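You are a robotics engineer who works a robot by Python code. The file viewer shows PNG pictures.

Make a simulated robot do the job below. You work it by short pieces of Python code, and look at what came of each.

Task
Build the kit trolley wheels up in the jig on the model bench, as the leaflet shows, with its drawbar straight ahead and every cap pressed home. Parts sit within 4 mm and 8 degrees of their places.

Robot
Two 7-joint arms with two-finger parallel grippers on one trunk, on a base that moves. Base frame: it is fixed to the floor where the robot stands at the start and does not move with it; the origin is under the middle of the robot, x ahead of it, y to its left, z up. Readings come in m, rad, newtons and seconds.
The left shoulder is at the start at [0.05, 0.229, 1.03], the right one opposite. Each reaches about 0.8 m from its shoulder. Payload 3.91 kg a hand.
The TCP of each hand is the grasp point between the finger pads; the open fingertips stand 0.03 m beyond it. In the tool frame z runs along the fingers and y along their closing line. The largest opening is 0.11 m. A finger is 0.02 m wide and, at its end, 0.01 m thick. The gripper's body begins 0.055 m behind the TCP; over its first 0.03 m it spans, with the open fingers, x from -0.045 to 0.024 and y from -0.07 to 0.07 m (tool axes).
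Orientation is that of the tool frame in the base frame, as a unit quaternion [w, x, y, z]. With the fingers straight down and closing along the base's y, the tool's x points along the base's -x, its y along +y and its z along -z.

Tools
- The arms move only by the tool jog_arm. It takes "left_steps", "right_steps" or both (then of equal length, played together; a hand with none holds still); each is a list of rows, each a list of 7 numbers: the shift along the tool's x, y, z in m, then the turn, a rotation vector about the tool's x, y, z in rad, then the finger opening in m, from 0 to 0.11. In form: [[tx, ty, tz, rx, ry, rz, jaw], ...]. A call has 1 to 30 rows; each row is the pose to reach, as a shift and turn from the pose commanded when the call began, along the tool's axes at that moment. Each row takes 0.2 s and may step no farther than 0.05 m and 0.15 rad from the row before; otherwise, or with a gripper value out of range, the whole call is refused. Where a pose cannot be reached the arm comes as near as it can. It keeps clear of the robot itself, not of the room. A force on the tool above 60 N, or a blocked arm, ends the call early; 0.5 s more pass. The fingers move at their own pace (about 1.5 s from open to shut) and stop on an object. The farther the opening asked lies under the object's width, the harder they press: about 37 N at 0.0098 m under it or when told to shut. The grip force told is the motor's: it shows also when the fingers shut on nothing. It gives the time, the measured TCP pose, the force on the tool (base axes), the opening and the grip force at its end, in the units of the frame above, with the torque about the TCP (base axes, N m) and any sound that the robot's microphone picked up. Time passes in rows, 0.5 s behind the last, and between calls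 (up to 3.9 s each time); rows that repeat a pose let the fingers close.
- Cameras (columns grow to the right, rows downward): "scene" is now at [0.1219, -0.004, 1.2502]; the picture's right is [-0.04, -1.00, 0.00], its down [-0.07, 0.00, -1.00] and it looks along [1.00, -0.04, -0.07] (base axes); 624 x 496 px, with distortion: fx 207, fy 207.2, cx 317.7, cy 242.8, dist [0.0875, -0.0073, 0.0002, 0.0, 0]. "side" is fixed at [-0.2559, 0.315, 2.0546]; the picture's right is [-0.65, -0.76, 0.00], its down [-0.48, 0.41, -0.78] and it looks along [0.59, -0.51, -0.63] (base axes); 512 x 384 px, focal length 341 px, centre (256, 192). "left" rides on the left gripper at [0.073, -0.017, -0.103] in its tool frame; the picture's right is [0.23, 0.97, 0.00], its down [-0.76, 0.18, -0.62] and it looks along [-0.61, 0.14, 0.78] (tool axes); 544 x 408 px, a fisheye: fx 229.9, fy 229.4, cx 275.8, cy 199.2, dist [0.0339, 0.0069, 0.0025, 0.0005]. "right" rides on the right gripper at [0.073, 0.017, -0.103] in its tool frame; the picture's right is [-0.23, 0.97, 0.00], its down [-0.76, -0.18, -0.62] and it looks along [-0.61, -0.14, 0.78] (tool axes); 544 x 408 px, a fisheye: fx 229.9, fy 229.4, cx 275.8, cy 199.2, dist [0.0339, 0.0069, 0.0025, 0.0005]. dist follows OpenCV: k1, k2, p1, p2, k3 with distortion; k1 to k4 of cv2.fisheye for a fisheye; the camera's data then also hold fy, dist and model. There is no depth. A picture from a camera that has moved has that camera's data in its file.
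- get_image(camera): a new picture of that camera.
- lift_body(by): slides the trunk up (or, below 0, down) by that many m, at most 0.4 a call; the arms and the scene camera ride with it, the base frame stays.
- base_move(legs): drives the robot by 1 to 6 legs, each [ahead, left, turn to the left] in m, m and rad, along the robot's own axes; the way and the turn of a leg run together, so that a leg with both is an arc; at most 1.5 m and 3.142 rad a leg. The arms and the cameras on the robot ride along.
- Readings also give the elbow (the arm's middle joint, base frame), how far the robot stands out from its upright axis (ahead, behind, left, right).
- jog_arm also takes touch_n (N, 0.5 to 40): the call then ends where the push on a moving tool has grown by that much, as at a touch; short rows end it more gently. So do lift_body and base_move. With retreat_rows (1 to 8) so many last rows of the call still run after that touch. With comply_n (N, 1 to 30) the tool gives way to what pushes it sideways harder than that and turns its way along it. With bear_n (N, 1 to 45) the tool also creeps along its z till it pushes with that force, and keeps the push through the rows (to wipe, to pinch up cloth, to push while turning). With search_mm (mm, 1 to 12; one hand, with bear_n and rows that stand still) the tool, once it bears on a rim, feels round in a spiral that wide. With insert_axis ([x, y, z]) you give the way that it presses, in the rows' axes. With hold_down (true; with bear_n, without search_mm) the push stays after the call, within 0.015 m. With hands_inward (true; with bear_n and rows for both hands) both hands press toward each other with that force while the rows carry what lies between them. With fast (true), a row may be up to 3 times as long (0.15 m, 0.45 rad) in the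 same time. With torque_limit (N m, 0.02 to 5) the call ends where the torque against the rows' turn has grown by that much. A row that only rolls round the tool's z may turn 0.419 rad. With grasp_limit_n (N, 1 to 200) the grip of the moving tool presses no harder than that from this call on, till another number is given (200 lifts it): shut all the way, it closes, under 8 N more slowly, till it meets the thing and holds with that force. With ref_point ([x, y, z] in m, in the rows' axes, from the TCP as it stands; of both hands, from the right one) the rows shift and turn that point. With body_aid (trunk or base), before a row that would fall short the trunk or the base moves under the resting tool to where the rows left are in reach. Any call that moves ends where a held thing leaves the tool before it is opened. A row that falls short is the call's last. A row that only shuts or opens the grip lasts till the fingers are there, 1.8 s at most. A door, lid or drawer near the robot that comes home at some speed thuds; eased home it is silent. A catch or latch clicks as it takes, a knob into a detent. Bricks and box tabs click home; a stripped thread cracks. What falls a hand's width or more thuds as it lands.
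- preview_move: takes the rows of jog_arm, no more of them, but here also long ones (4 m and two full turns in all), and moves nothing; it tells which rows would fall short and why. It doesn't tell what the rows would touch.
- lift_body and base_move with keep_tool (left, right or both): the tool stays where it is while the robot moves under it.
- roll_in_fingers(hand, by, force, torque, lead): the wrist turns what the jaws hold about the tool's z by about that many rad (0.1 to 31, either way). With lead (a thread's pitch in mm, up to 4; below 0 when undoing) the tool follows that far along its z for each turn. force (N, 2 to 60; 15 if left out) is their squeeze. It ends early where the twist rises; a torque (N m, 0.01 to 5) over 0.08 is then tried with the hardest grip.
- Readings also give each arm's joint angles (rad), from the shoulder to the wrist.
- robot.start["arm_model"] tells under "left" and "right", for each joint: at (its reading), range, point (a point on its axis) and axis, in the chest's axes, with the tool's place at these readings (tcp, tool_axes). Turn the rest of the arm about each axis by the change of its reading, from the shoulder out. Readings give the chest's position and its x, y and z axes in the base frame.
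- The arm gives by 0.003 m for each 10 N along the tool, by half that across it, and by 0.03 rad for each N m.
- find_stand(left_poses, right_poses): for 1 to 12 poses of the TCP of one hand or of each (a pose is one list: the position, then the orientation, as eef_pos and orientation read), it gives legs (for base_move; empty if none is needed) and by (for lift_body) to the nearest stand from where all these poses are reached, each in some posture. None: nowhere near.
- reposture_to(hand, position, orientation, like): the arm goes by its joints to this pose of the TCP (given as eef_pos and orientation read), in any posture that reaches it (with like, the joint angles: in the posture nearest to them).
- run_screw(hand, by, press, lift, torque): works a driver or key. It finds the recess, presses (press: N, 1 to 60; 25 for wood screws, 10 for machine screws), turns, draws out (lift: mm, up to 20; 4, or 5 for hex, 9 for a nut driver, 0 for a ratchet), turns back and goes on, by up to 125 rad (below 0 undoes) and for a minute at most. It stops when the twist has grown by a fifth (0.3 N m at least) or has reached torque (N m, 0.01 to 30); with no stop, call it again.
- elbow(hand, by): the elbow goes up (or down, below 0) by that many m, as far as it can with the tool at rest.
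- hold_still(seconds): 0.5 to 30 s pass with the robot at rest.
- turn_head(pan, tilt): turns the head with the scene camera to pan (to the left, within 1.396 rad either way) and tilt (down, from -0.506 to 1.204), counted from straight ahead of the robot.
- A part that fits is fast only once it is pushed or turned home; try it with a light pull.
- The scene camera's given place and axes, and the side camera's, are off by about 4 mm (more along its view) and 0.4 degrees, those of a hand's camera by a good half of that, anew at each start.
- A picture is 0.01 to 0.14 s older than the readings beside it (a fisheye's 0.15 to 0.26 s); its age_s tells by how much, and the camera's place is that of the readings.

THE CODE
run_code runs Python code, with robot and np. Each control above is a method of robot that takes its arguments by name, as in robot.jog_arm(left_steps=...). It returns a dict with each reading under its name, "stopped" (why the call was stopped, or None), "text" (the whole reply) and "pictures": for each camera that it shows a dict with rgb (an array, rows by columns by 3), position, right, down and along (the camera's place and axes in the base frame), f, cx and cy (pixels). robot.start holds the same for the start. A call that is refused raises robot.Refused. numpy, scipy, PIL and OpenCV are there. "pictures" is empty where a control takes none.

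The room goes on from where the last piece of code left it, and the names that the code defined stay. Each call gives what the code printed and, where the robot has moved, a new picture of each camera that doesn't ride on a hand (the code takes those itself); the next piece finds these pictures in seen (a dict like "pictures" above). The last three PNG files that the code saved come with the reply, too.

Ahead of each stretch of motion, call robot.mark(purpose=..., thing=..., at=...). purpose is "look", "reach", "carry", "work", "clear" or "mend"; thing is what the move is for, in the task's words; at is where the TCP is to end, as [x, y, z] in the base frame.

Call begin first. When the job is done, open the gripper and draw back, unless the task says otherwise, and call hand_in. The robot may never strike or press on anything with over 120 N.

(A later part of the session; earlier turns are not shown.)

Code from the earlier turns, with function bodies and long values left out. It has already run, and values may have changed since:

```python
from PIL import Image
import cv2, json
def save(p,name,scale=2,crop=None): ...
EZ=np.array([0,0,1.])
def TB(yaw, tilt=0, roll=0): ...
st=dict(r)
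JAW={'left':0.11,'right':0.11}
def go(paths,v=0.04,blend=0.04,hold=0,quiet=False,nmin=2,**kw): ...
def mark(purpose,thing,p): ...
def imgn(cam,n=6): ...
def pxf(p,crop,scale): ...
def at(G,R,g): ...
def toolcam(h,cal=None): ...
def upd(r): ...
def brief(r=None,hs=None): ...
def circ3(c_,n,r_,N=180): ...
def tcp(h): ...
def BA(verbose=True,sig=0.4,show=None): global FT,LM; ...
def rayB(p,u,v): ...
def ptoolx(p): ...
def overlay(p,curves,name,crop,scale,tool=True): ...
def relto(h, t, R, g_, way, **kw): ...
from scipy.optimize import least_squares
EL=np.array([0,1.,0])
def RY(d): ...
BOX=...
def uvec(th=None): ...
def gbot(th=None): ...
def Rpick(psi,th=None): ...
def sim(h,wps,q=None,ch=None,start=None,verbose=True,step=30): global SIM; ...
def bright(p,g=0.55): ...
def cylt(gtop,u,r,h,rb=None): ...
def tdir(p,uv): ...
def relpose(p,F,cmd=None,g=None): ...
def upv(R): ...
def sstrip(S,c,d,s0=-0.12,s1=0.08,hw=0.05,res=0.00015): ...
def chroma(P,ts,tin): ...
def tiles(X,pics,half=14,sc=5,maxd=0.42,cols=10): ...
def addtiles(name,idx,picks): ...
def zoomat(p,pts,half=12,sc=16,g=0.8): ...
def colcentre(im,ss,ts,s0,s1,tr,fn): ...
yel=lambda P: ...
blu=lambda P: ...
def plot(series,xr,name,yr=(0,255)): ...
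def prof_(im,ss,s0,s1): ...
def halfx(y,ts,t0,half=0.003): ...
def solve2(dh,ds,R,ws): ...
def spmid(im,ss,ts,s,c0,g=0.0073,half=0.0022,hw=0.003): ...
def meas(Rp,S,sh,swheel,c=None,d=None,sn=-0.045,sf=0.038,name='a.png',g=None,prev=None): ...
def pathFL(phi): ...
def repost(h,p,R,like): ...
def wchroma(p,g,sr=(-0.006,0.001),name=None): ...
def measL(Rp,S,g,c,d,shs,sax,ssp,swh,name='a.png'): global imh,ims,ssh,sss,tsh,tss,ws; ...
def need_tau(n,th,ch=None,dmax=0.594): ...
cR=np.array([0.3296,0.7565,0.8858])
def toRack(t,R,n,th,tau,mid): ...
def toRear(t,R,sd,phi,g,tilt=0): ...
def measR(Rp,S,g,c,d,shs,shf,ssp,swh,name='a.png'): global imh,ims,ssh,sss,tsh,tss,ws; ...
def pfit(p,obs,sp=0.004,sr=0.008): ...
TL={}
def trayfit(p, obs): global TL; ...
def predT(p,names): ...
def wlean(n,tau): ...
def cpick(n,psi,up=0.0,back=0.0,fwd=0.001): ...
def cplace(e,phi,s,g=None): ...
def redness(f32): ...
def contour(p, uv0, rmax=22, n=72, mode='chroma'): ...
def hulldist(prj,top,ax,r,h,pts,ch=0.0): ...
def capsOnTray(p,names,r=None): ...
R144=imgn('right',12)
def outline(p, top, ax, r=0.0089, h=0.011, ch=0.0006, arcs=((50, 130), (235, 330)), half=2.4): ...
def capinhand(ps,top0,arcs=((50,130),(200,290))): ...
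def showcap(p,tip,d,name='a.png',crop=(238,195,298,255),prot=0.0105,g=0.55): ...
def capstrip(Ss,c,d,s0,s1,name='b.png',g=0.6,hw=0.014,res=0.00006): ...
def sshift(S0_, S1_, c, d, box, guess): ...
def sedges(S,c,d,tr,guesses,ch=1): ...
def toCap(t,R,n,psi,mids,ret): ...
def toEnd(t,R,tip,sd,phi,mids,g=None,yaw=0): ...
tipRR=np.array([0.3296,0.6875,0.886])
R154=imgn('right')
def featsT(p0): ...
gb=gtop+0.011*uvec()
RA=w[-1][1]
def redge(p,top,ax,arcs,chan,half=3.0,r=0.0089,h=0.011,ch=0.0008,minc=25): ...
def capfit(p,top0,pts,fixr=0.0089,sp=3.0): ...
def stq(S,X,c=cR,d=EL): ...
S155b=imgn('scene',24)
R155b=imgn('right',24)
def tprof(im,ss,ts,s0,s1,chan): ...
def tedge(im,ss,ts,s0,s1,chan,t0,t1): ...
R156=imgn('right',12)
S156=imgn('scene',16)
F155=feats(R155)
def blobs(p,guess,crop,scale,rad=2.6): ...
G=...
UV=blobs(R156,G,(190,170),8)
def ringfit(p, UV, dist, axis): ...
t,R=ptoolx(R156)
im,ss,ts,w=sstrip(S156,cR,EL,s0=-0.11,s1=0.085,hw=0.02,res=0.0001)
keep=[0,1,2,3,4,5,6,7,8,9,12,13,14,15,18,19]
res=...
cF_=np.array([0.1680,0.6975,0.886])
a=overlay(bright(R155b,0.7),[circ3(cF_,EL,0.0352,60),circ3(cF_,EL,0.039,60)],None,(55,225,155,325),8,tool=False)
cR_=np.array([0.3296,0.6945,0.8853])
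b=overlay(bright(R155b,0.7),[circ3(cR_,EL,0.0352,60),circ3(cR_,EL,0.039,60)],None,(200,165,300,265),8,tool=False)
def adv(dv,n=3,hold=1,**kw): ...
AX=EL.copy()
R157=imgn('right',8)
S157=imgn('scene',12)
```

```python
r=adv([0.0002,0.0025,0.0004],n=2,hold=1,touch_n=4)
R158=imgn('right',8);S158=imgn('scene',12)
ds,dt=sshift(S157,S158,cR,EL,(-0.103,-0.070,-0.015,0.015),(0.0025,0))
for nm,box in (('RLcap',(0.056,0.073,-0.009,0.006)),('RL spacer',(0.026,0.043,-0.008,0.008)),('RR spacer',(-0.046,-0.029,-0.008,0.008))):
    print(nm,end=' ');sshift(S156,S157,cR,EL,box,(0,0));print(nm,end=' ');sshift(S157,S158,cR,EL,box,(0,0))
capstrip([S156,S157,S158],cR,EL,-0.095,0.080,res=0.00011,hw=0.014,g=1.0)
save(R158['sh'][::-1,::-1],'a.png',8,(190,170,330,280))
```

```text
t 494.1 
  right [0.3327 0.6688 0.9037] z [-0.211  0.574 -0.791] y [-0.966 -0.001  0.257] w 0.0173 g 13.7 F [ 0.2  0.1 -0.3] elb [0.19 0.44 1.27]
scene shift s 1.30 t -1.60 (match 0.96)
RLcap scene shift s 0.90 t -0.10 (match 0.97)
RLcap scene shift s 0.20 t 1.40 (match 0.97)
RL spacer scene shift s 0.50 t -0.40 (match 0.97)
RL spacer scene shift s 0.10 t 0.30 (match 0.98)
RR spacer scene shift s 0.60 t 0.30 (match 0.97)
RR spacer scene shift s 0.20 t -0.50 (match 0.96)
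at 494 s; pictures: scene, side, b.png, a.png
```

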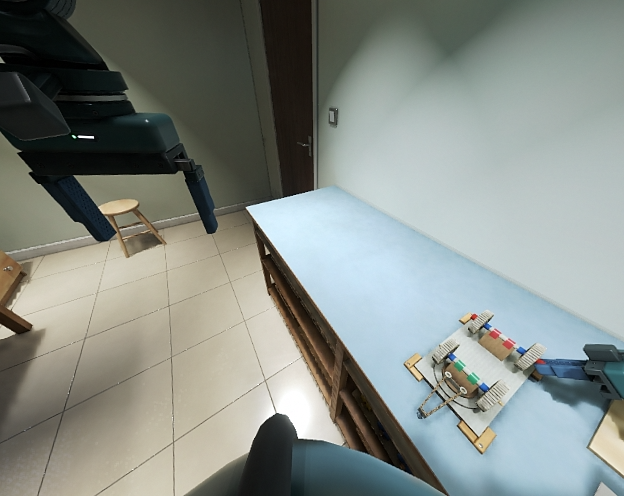

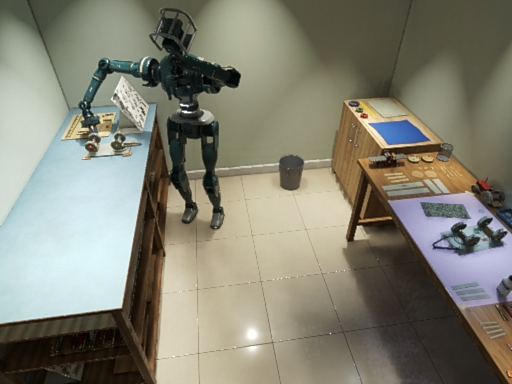

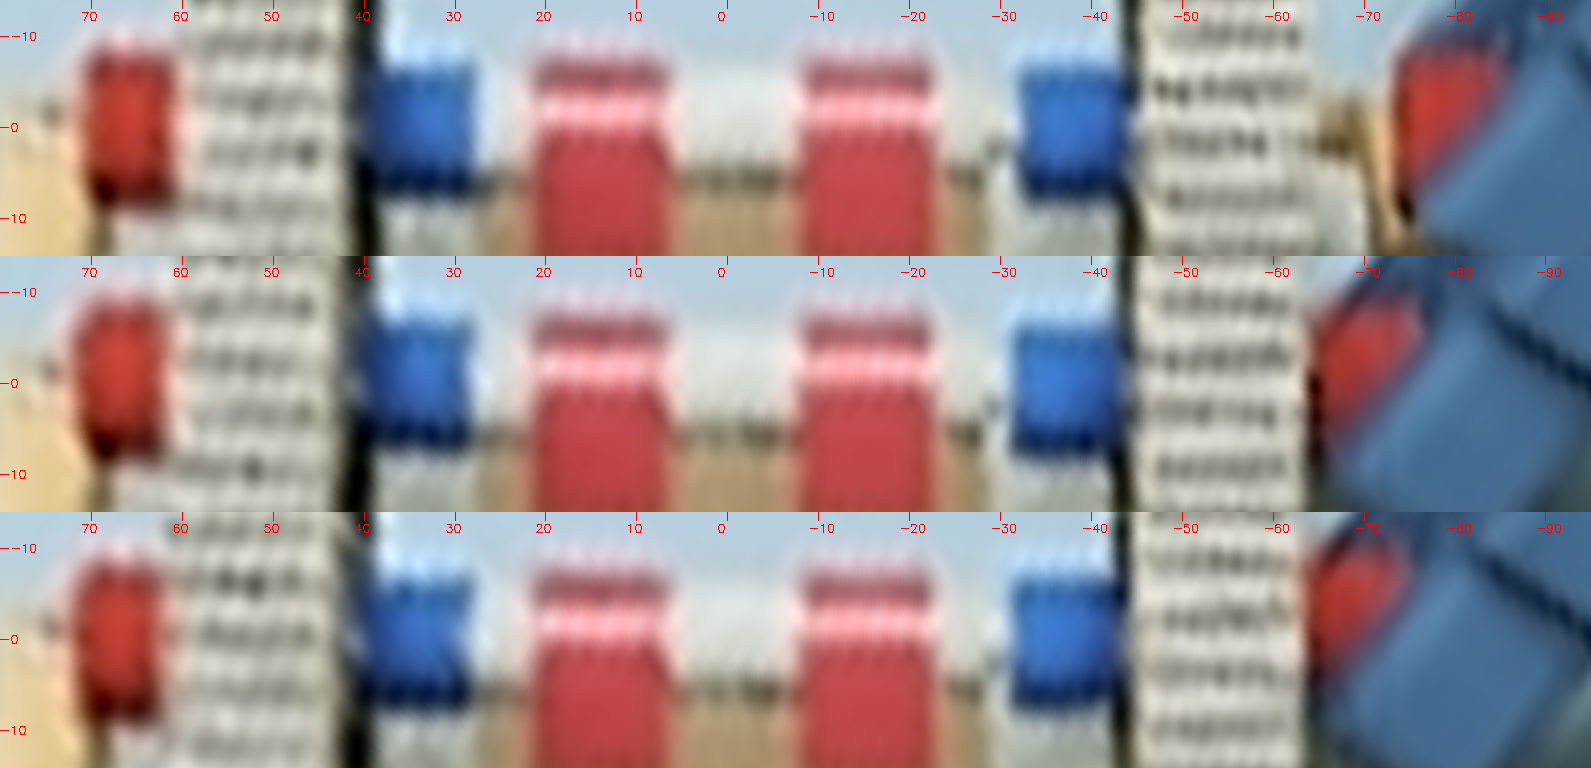

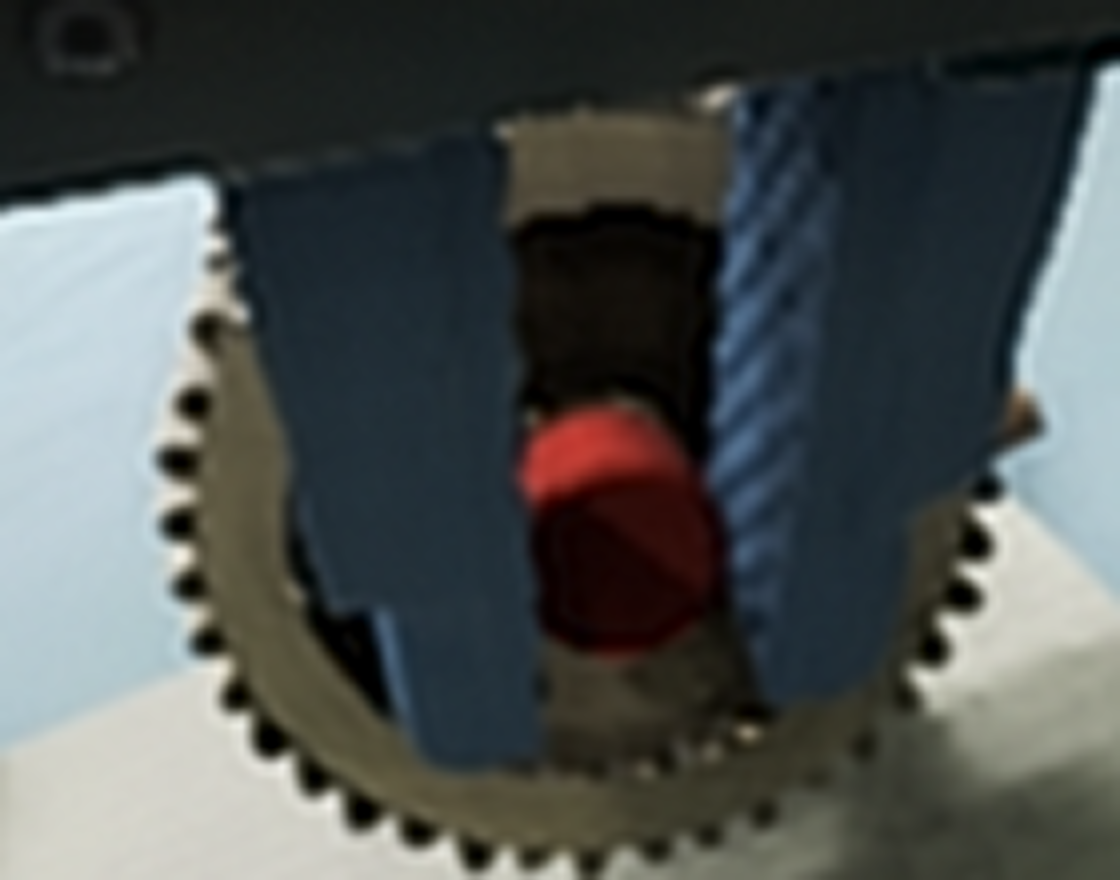

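```python
r=adv([-0.0005,0.003,-0.0007],n=3,hold=1,touch_n=5)
R159=imgn('right',8);S159=imgn('scene',12)
ds,dt=sshift(S158,S159,cR,EL,(-0.101,-0.070,-0.015,0.015),(0.003,0.001))
for nm,box in (('RLcap',(0.056,0.073,-0.009,0.006)),('RL spacer',(0.026,0.043,-0.008,0.008)),('RR spacer',(-0.046,-0.029,-0.008,0.008))):
    print(nm,end=' ');sshift(S156,S159,cR,EL,box,(0.001,0))
capstrip([S156,S158,S159],cR,EL,-0.095,0.080,res=0.00011,hw=0.014,g=1.0)
```

```text
t 495.1 
  right [0.3327 0.6722 0.9036] z [-0.21   0.574 -0.791] y [-0.966 -0.     0.257] w 0.0173 g 13.4 F [ 0.4 -0.4 -0.1] elb [0.2  0.44 1.27]
scene shift s 3.70 t 1.30 (match 0.91)
RLcap scene shift s 1.90 t 0.20 (match 0.96)
RL spacer scene shift s 1.10 t -0.50 (match 0.91)
RR spacer scene shift s 3.40 t 0.40 (match 0.91)
at 495 s; pictures: scene, side, b.png
```

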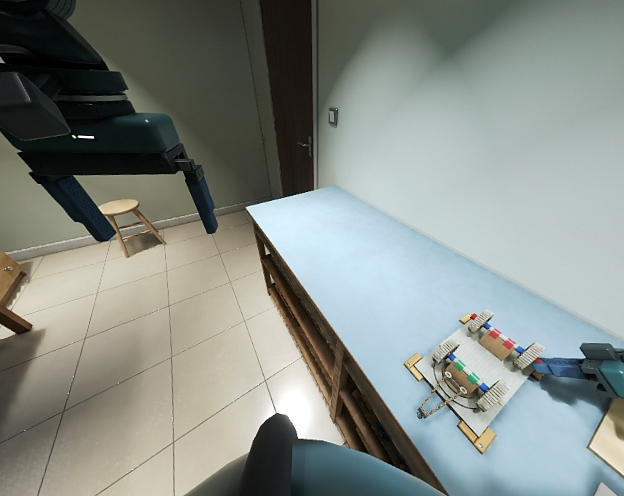

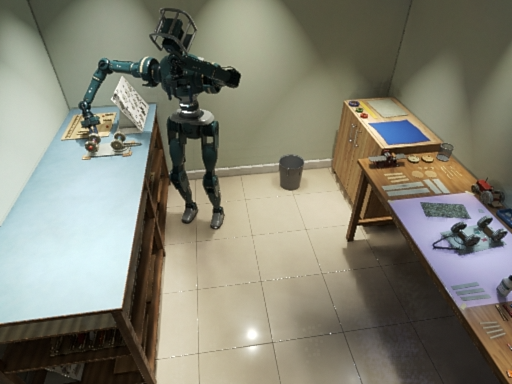

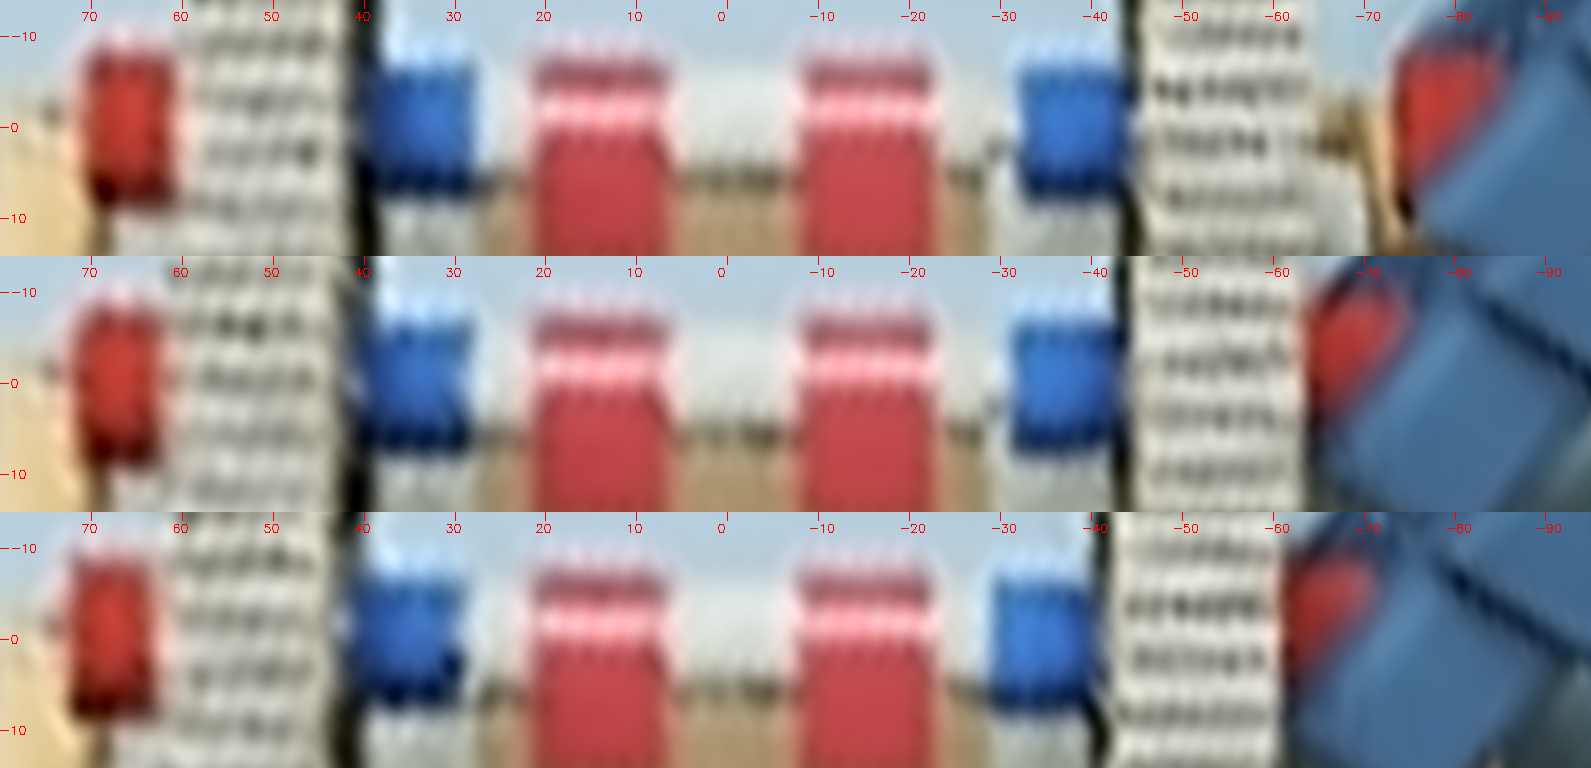

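```python
r=adv([0,0.002,0],n=2,hold=2,touch_n=4)
R160=imgn('right',8);S160=imgn('scene',12)
ds,dt=sshift(S159,S160,cR,EL,(-0.098,-0.067,-0.015,0.015),(0.001,0.0))
for nm,box in (('RLcap',(0.056,0.073,-0.009,0.006)),('RL spacer',(0.026,0.043,-0.008,0.008)),('RR spacer',(-0.046,-0.029,-0.008,0.008)),('tube',(-0.026,0.026,-0.008,0.012))):
    print(nm,end=' ');sshift(S156,S160,cR,EL,box,(0.001,0))
capstrip([S156,S159,S160],cR,EL,-0.095,0.080,res=0.00011,hw=0.014,g=1.0)
print(r['text'])
```

```text
t 496.1 
  right [0.332  0.6724 0.9032] z [-0.209  0.574 -0.792] y [-0.967  0.001  0.256] w 0.0173 g 13.4 F [ 1.  -0.7  0.6] elb [0.2  0.44 1.27]
scene shift s 1.40 t 0.10 (match 0.97)
RLcap scene shift s 3.30 t -0.40 (match 0.96)
RL spacer scene shift s 2.80 t -0.80 (match 0.93)
RR spacer scene shift s 4.40 t 0.20 (match 0.92)
tube scene shift s 1.40 t -0.10 (match 0.98)
time_s: 496.1
left_eef_pos: [1.3031, -0.4998, 1.2984]
left_orientation: [0.0, 0.885, -0.465, 0.001]
left_force: [0.2, 0.5, -0.8]
left_mean force: [0.29, 0.15, -0.14]
left_ft_torque: [0.02, 0.02, 0.0]
left_width: 0.1101
left_grasp_force: 0.0
left_joint angles: [1.984, 0.691, -1.361, 1.808, 2.021, -1.932, 1.237]
left_elbow: [1.1539, -0.7339, 1.373]
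right_eef_pos: [1.9639, -0.1754, 0.9035]
right_orientation: [0.035, 0.897, -0.301, -0.321]
right_force: [1.1, 0.5, 0.6]
right_mean force: [1.08, 0.02, 0.14]
right_ft_torque: [0.0, -0.02, -0.04]
right_width: 0.0173
right_grasp_force: 13.4
right_joint angles: [1.278, 1.723, -2.122, 1.377, -0.335, 0.777, 1.627]
right_elbow: [2.0856, -0.412, 1.2684]
right joints allow a turn about the tool's z of: [1.396, -4.887]
trunk travel left (down, up): [-0.491, 0.012]
robot x, y, heading: [1.6533, -0.7327, 2.171]
stands out: [0.432, 0.295, 0.476, 0.704]
chest position: [1.6508, -0.7295, 1.2678]
chest axes: [[-0.5663, 0.8242, 0.0001], [-0.8242, -0.5663, 0.0001], [0.0001, 0.0, 1.0]]
head pan, tilt: [-0.148, 0.649]
at 496 s; pictures: scene, side, b.png
```

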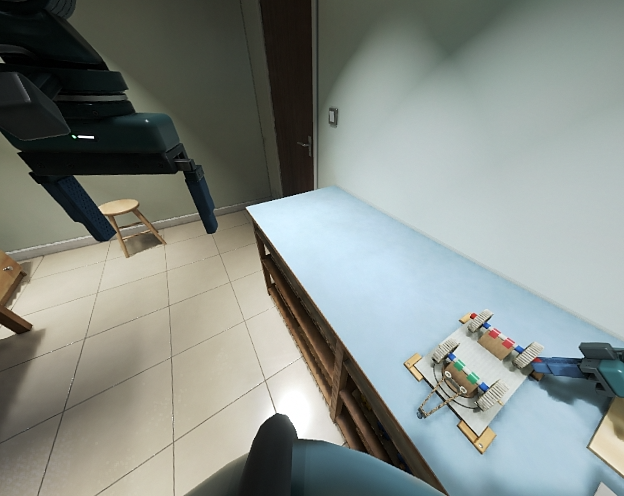

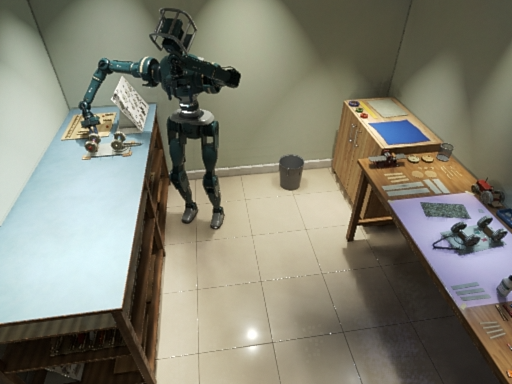

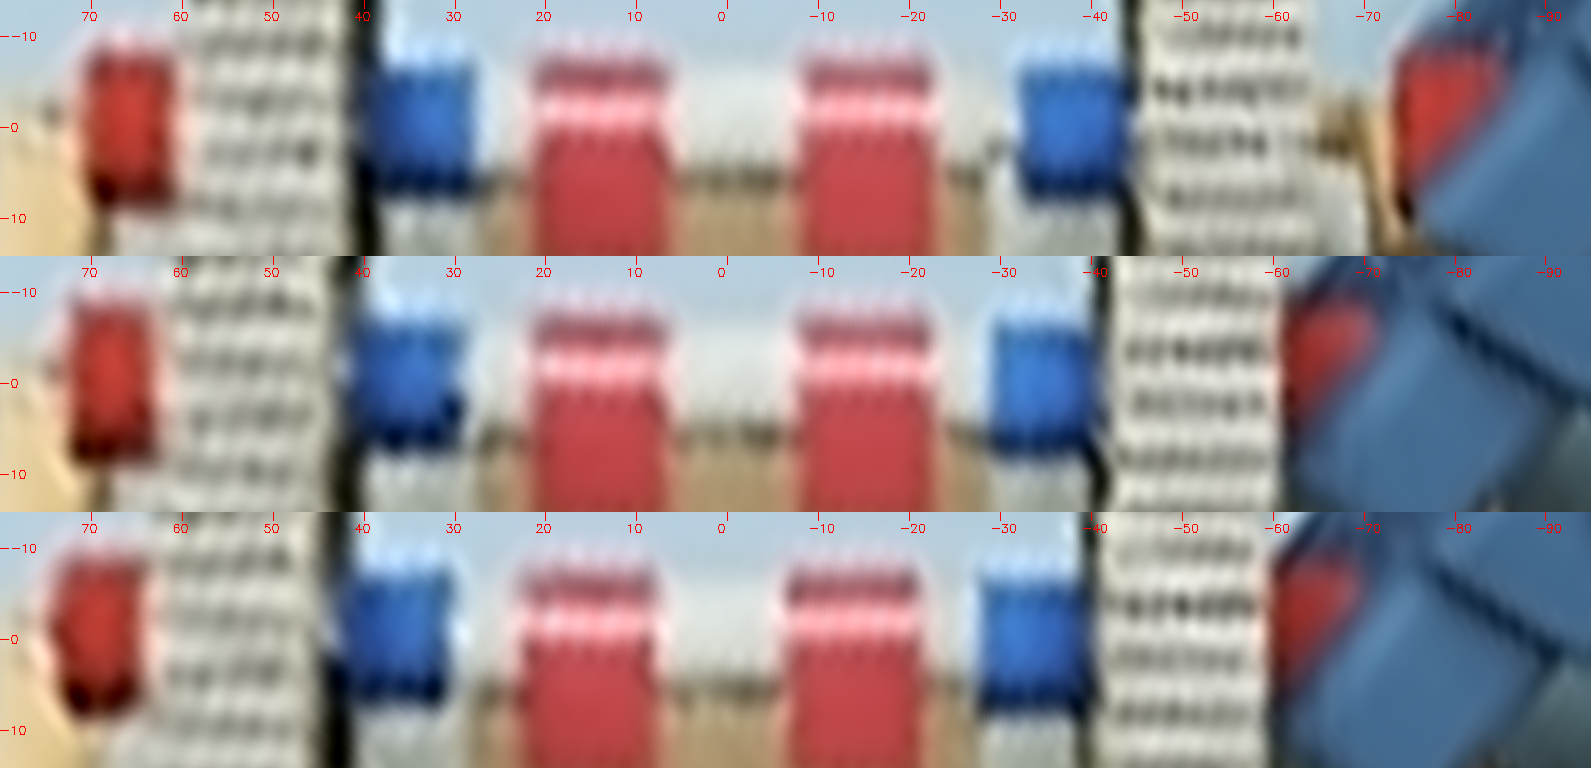

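```python
mark('clear','red cap',tcp('right')[0]-0.001*EL)
d_=RA.T@(-0.001*EL)
r=upd(robot.jog_arm(right_steps=[[0,0,0,0,0,0,0.027],list(d_)+[0,0,0,0.027],list(d_)+[0,0,0,0.027]]));JAW['right']=0.027;brief(r)
R161=imgn('right',8);S161=imgn('scene',12)
for nm,box in (('RLcap',(0.056,0.073,-0.009,0.006)),('RL spacer',(0.026,0.043,-0.008,0.008)),('RR spacer',(-0.046,-0.029,-0.008,0.008)),('tube',(-0.026,0.026,-0.008,0.012))):
    print(nm,end=' ');sshift(S156,S161,cR,EL,box,(0.001,0))
capstrip([S160,S161],cR,EL,-0.095,0.080,res=0.00011,hw=0.014,g=1.0)
Image.fromarray(np.hstack([overlay(bright(p,0.7),[],None,(230,195,300,265),10) for p in (R160,R161)])).save('a.png')
```

```text
t 497.3 
  right [0.3323 0.6722 0.903 ] z [-0.216  0.577 -0.788] y [-0.964  0.     0.264] w 0.0274 g 0.0 F [1.6 0.1 0.9] elb [0.2  0.45 1.26]
RLcap scene shift s 3.50 t 0.20 (match 0.95)
RL spacer scene shift s 3.10 t -0.50 (match 0.92)
RR spacer scene shift s 4.70 t 0.30 (match 0.90)
tube scene shift s 1.60 t 0.10 (match 0.98)
at 497 s; pictures: scene, side, b.png, a.png
```

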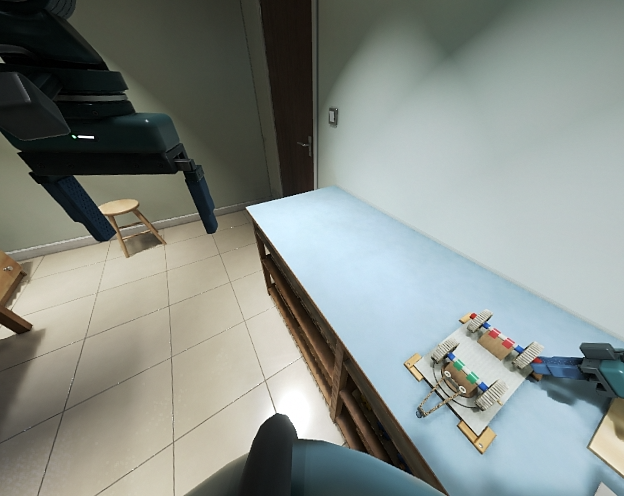

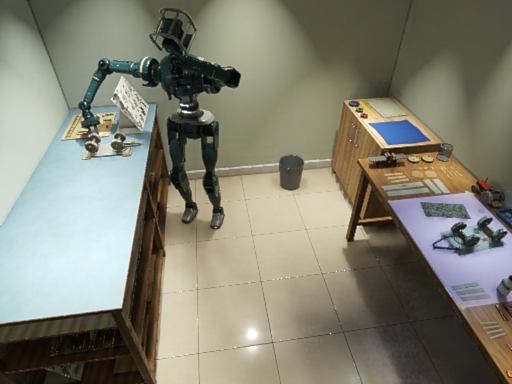

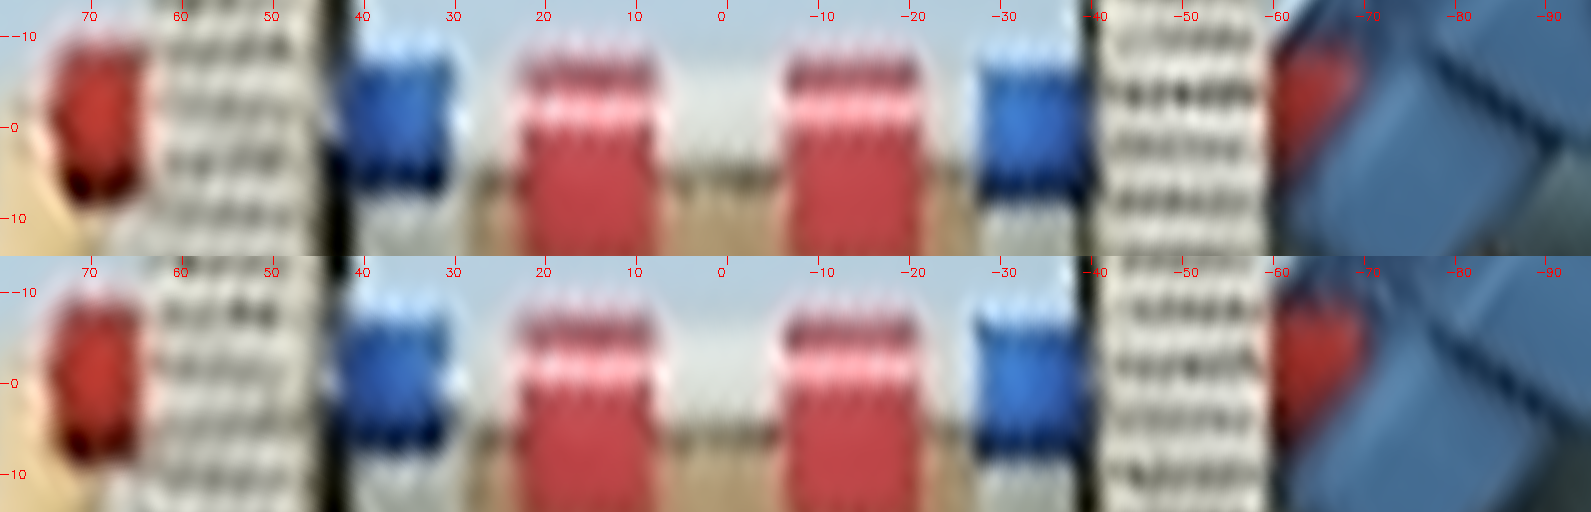

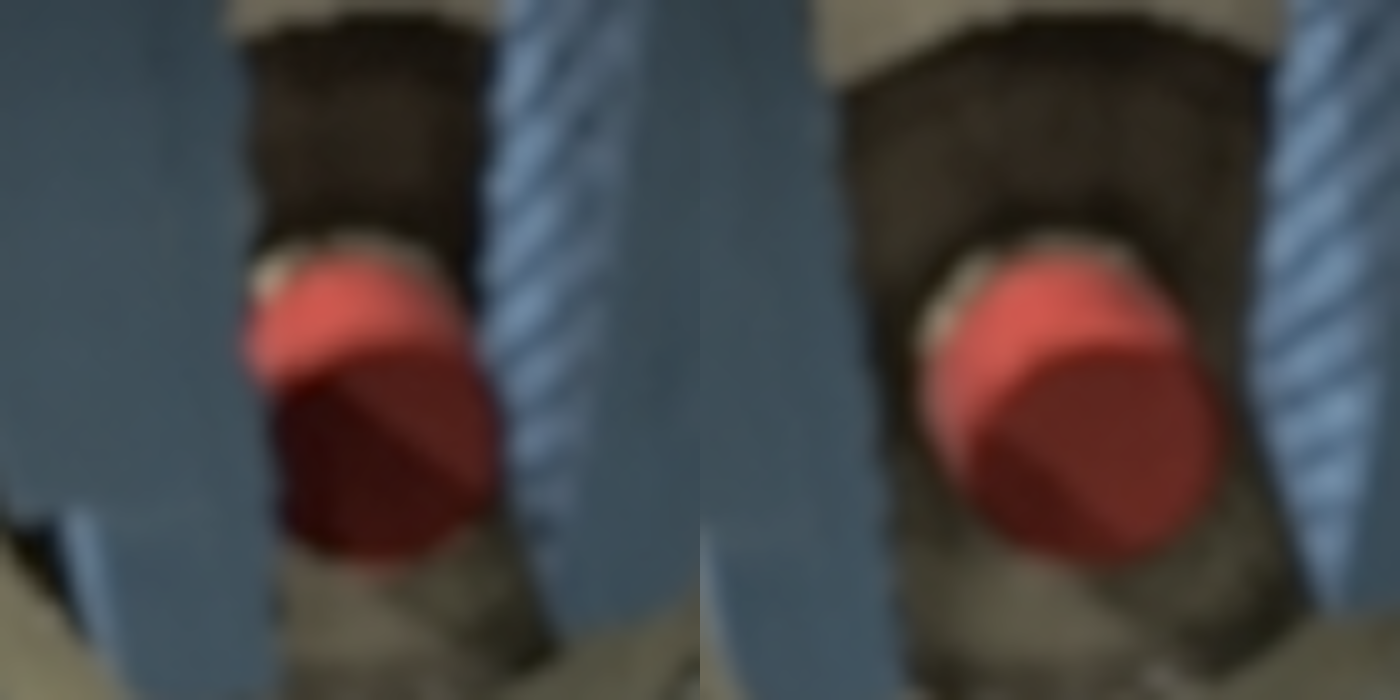

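```python
t,R=tcp('right')
ret=-0.018*EL+0.012*upv(RA)
mids=[(t+ret+np.array([0.01,-0.03,0.05]),R,0.033),(np.array([0.40,0.45,0.98]),TB(100,-15),0.033)]
for psi in (-75,-85,-95):
    w=toCap(t,R,'red4',psi,mids,ret);print(psi,end=' ');q1=sim('right',w)
    pk,Rk=cpick('red4',psi)
    tipFR=np.array([0.1678,0.6885,0.886])
    for phi in (45,50,55):
        print('   ',phi,end=' ');sim('right',toEnd(pk,Rk,tipFR,1,phi,[(np.array([0.42,0.45,0.99]),TB(110,-15)),(np.array([0.31,0.62,0.99]),RY(30)@TB(90,25))],yaw=-1.1),q=q1,start=(pk,Rk))
print(BOX)
```

```text
-75 right err 0.0000 {'leaf': 0.032, 'wall': 0.251, 'back': 0.229, 'bench': 0.028, 'obj': 0.01} margin 0.26 dq 0.10 q4 1.20 q6 0.80 q [ 0.4   1.54 -1.95  1.2  -1.97  0.8   2.74] elb [0.21 0.48 1.24]
    45 right err 0.0000 {'leaf': 0.017, 'wall': 0.251, 'back': 0.216, 'bench': 0.035, 'obj': 0.016} margin 0.26 dq 0.13 q4 1.23 q6 0.81 q [ 1.05  1.72 -2.13  1.65 -0.08  0.91  1.67] elb [0.2  0.45 1.27]
    50 right err 0.0000 {'leaf': 0.024, 'wall': 0.251, 'back': 0.215, 'bench': 0.035, 'obj': 0.016} margin 0.26 dq 0.12 q4 1.23 q6 0.81 q [ 1.01  1.67 -2.13  1.57 -0.01  1.01  1.67] elb [0.2  0.46 1.27]
    55 right err 0.0000 {'leaf': 0.028, 'wall': 0.251, 'back': 0.215, 'bench': 0.035, 'obj': 0.016} margin 0.26 dq 0.12 q4 1.23 q6 0.81 q [ 0.97  1.62 -2.12  1.5   0.05  1.11  1.67] elb [0.21 0.47 1.26]
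-85 right err 0.0000 {'leaf': 0.038, 'wall': 0.256, 'back': 0.229, 'bench': 0.028, 'obj': 0.012} margin 0.40 dq 0.11 q4 1.05 q6 0.80 q [ 0.39  1.49 -1.91  1.05 -1.7   0.87  2.58] elb [0.21 0.48 1.23]
    45 right err 0.0000 {'leaf': 0.017, 'wall': 0.256, 'back': 0.215, 'bench': 0.035, 'obj': 0.018} margin 0.40 dq 0.10 q4 1.08 q6 0.88 q [ 1.06  1.72 -2.14  1.65 -0.08  0.91  1.67] elb [0.2  0.45 1.27]
    50 right err 0.0000 {'leaf': 0.024, 'wall': 0.256, 'back': 0.215, 'bench': 0.035, 'obj': 0.018} margin 0.40 dq 0.11 q4 1.08 q6 0.88 q [ 1.02  1.67 -2.14  1.57 -0.01  1.01  1.67] elb [0.2  0.46 1.27]
    55 right err 0.0000 {'leaf': 0.028, 'wall': 0.256, 'back': 0.215, 'bench': 0.035, 'obj': 0.018} margin 0.41 dq 0.11 q4 1.08 q6 0.88 q [ 0.98  1.62 -2.13  1.5   0.05  1.11  1.67] elb [0.21 0.47 1.26]
-95 right err 0.0000 {'leaf': 0.035, 'wall': 0.259, 'back': 0.229, 'bench': 0.028, 'obj': 0.012} margin 0.45 dq 0.12 q4 0.85 q6 0.80 q [ 0.38  1.42 -1.9   0.85 -1.44  0.97  2.43] elb [0.21 0.49 1.2 ]
    45 right err 0.0000 {'leaf': 0.017, 'wall': 0.259, 'back': 0.215, 'bench': 0.035, 'obj': 0.019} margin 0.39 dq 0.11 q4 0.89 q6 0.91 q [ 1.07  1.72 -2.14  1.65 -0.08  0.91  1.67] elb [0.2  0.45 1.27]
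    50 right err 0.0000 {'leaf': 0.024, 'wall': 0.259, 'back': 0.215, 'bench': 0.035, 'obj': 0.019} margin 0.40 dq 0.11 q4 0.89 q6 0.96 q [ 1.03  1.67 -2.14  1.57 -0.02  1.01  1.67] elb [0.2  0.46 1.27]
    55 right err 0.0000 {'leaf': 0.027, 'wall': 0.259, 'back': 0.215, 'bench': 0.035, 'obj': 0.019} margin 0.40 dq 0.11 q4 0.89 q6 0.96 q [ 0.99  1.62 -2.14  1.5   0.05  1.11  1.67] elb [0.21 0.47 1.26]
{'tray': ((0.283, 0.22, 0.82), (0.61, 0.57, 0.841)), 'cradle': ((0.293, 0.245, 0.82), (0.36, 0.35, 0.848)), 'rear': ((0.315, 0.689, 0.83), (0.345, 0.824, 0.894)), 'front': ((0.14, 0.689, 0.83), (0.185, 0.825, 0.894)), 'bar': ((0.02, 0.735, 0.83), (0.15, 0.78, 0.858)), 'plate': ((0.09, 0.665, 0.82), (0.4, 0.85, 0.832)), 'wFR': ((0.128, 0.698, 0.846), (0.209, 0.718, 0.926)), 'wFL': ((0.128, 0.797, 0.846), (0.209, 0.817, 0.926)), 'wRR': ((0.289, 0.697, 0.846), (0.37, 0.717, 0.926)), 'wRL': ((0.289, 0.796, 0.846), (0.37, 0.816, 0.926))}
at 497 s; pictures: none, as the robot has not moved
```

```python
psi=-90
w=toCap(t,R,'red4',psi,mids,ret);pk,Rk=cpick('red4',psi)
mark('reach','red cap',pk)
r=go({'right':w[:-1]},hold=3)
print(np.round(st['right_joint angles'],2))
R162=imgn('right',8);S162=imgn('scene',12)
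save(R162['sh'][::-1,::-1],'a.png',3,(20,140,524,408))
capstrip([S161,S162],cR,EL,-0.085,0.085,res=0.00011,hw=0.014,g=1.0)
o=capsOnTray(R162,['red4']);print(TL['red4'])
```

```text
t 502.1 
  right [0.37   0.2963 0.8704] z [ 0.003 -0.818 -0.576] y [-1.    -0.001 -0.005] w 0.0331 g 0.2 F [-0.4 -1.1 -0.3] elb [0.21 0.48 1.24]
[ 0.42  1.52 -1.87  1.04 -1.64  0.96  2.54]
r 9.10 h 8.04 med 0.2 {'red4': array([0.3707, 0.2719])}
[0.3701 0.2692 0.8377]
at 502 s; pictures: scene, side, a.png, b.png
```

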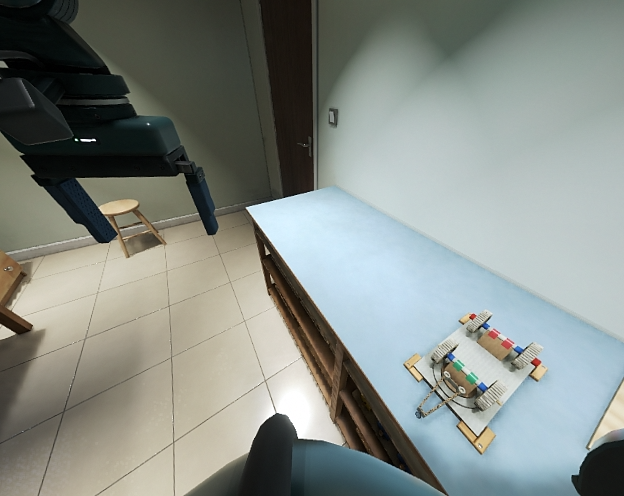

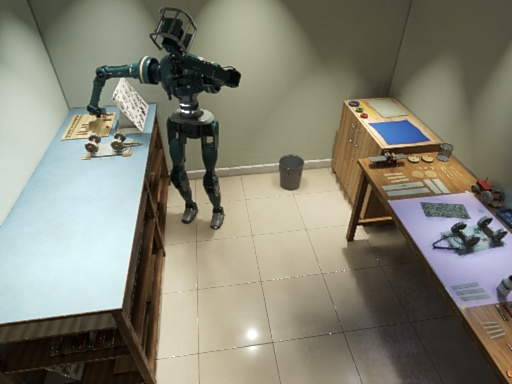

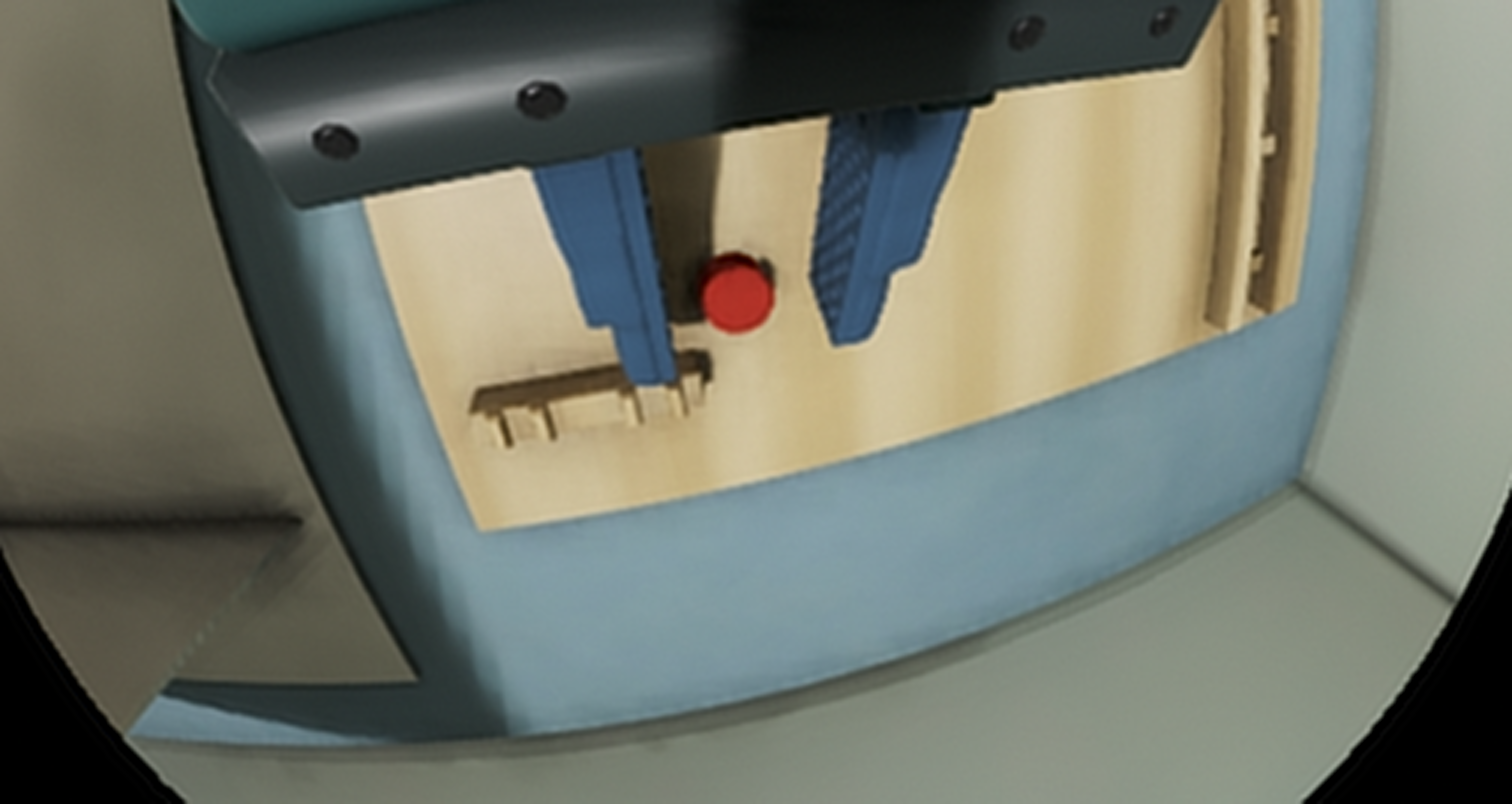

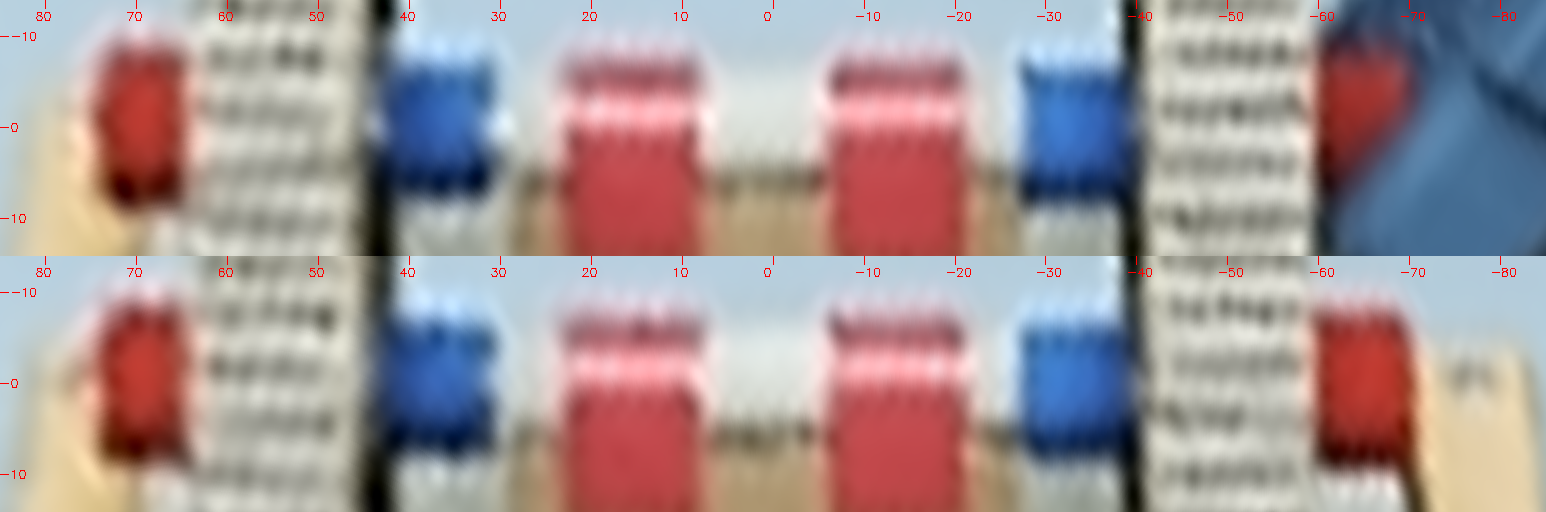

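```python
f=pxf(R162,(20,140),3)
def atz(o,z):
    O,V=rayB(*o);return O+V*(z-O[2])/V[2]
print('centre',atz(f(738,297),0.8377))
print('cradle end top',atz(f(708,372),0.845),'base',atz(f(708,350),0.8267))
t,R=ptoolx(R162);top0=(atz(f(738,297),0.8377)-t)@R
pts=redge(R162,top0,R.T@(-EZ),((130,350),),(0,1,0),minc=70)
P=np.array([atz((R162,u,v),0.8372) for u,v in pts]);s=least_squares(lambda x:np.hypot(*(P[:,:2]-x[:2]).T)-x[2],[0.37,0.27,0.0089],loss='soft_l1',f_scale=1e-4,x_scale=1e-3);print(len(P),s.x,np.abs(s.fun).mean())
c4=np.r_[s.x[:2],0.8377]
overlay(R162,cylt(c4,-EZ,0.0089,0.011,0.0001),'a.png',(235,205,300,275),12,tool=False);print(t+R@gbot())
```

```text
centre [0.3705 0.2726 0.8377]
cradle end top [0.3597 0.2578 0.845 ] base [0.3618 0.2539 0.8267]
50 [0.3702 0.2729 0.01  ] 0.0003591612501934636
[0.3692 0.2764 0.8419]
at 502 s; pictures: a.png
```

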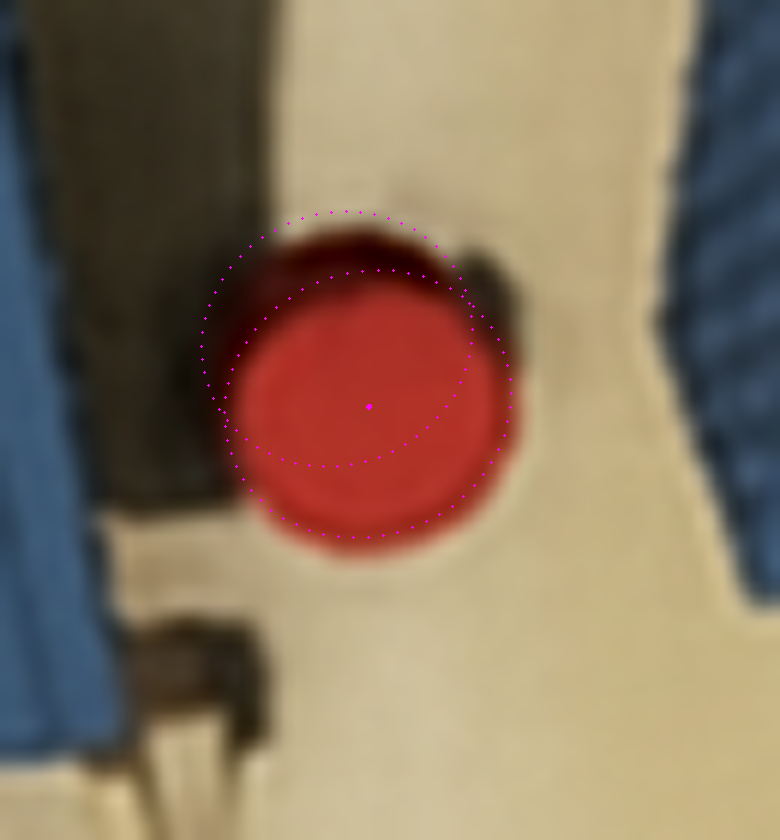

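```python
TL['red4']=LM['red4']=np.array([0.3706,0.2718,0.8377])
def descend2(pic,n,psi,fwd=0.001,zb=0.8265,jaw=0.030,hold=2):
    R=Rpick(psi);d=np.array([np.cos(np.radians(psi)),np.sin(np.radians(psi)),0]);P=LM[n]*[1,1,0]+[0,0,zb]+fwd*d
    t,R0_=ptoolx(pic);p0=t+R0_@gbot();JAW['right']=jaw
    way=[(P+(p0-P)*[(1-k)**2,(1-k)**2,1-k],R) for k in list(np.linspace(0,1,6)[1:])+[1]*hold]
    return relto('right',t,R0_,gbot(),way,touch_n=4)
r=descend2(R162,'red4',psi,fwd=0.0005,zb=0.8265,jaw=0.030,hold=1)
R163=imgn('right',8)
t,R0_=ptoolx(R163);print('gbot at',t+R0_@gbot(),'reading',tcp('right')[0]+tcp('right')[1]@gbot())
L=relpose(R163,featsT(R162),None,gbot())
top0=(LM['red4']-t)@R0_;print(top0)
top,_=capinhand([R163],top0,arcs=((50,130),(170,330)))
save(R163['sh'][::-1,::-1],'a.png',6,(190,170,350,290))
```

```text
t 503.7 
  right [0.3707 0.2901 0.8557] z [ 0.003 -0.818 -0.575] y [-1.    -0.    -0.004] w 0.0301 g 0.0 F [ 0.4 -0.6 -0.2] elb [0.21 0.49 1.22]
gbot at [0.37   0.2703 0.8269] reading [0.3709 0.2704 0.8275]
0 46 lead [370.21 271.67 826.38] moved [  1.02  -4.76 -15.51] read [  0.7  -6.2 -14.6] rot [-0.3  0.4  0.3] med 0.42
[-0.0037 -0.0006  0.0249]
top [-2.05 -0.42 25.9 ] r 8.78 n 60 med 0.08
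at 504 s; pictures: scene, side, a.png
```

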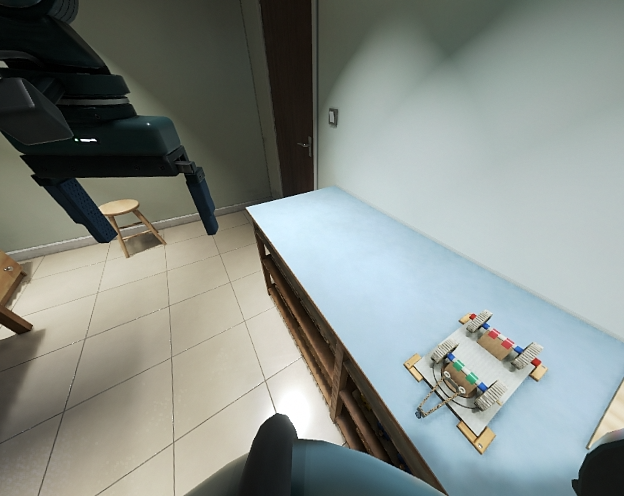

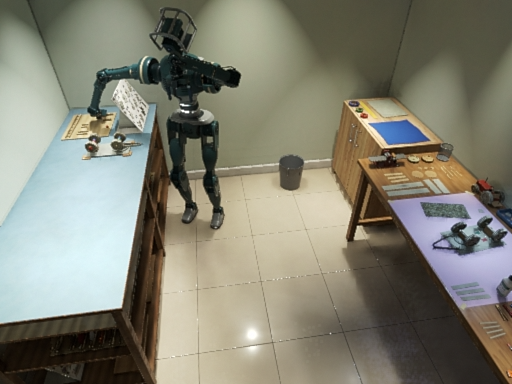

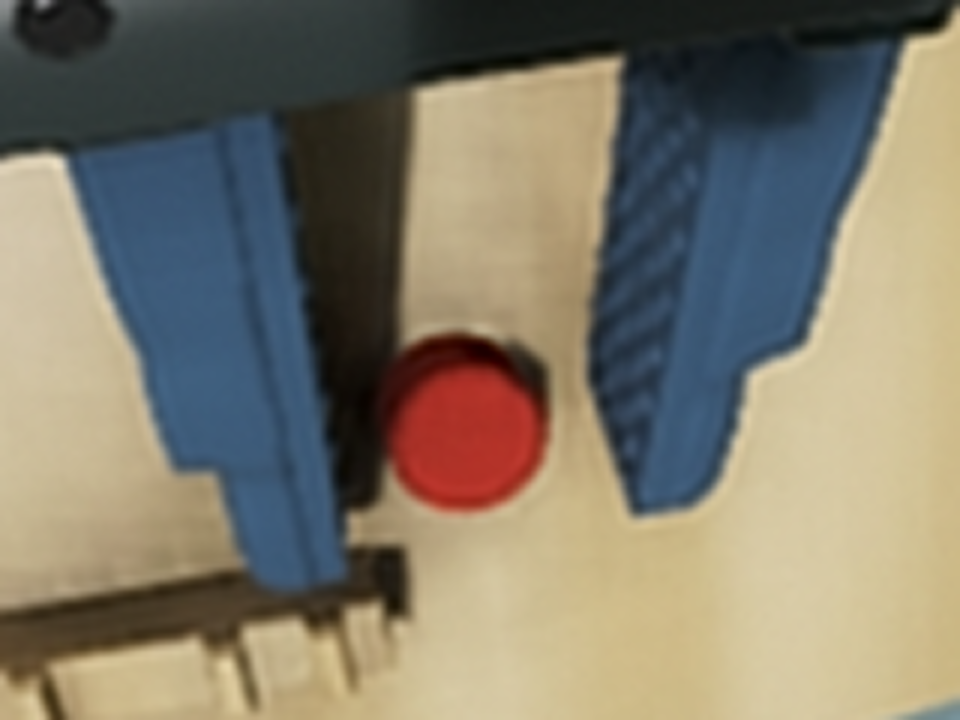

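```python
sh_=list(0.0013*np.cross([0,1,0],uvec()))
r=upd(robot.jog_arm(right_steps=[sh_+[0,0,0,0.027],sh_+[0,0,0,0.024],sh_+[0,0,0,0.0]],grasp_limit_n=15));JAW['right']=0.0;brief(r)
R164=imgn('right',8)
L=relpose(R164,featsT(R163),None,gbot())
t,R0_=ptoolx(R164);print('gbot at',t+R0_@gbot(),'reading',tcp('right')[0]+tcp('right')[1]@gbot())
top,_=capinhand([R164],np.array([-0.003,-0.0003,0.0253]),arcs=((50,130),(200,290)))
Image.fromarray(np.hstack([overlay(bright(p,0.7),[],None,(243,212,293,258),10) for p in (R144,R154,R164)])).save('a.png')
```

```text
t 504.8 
  right [0.3704 0.2898 0.856 ] z [ 0.001 -0.821 -0.571] y [-1.     0.    -0.002] w 0.0172 g 14.1 F [-0.7 -0.7  0.4] elb [0.21 0.49 1.22]
0 77 lead [369.84 269.35 827.4 ] moved [-0.18 -0.91  0.54] read [-0.3 -0.3  0.3] rot [-6.9  3.6 -0.1] med 0.23
gbot at [0.3694 0.2703 0.8276] reading [0.3705 0.2699 0.8279]
top [-2.91 -0.13 25.37] r 8.81 n 36 med 0.1
at 505 s; pictures: scene, side, a.png
```

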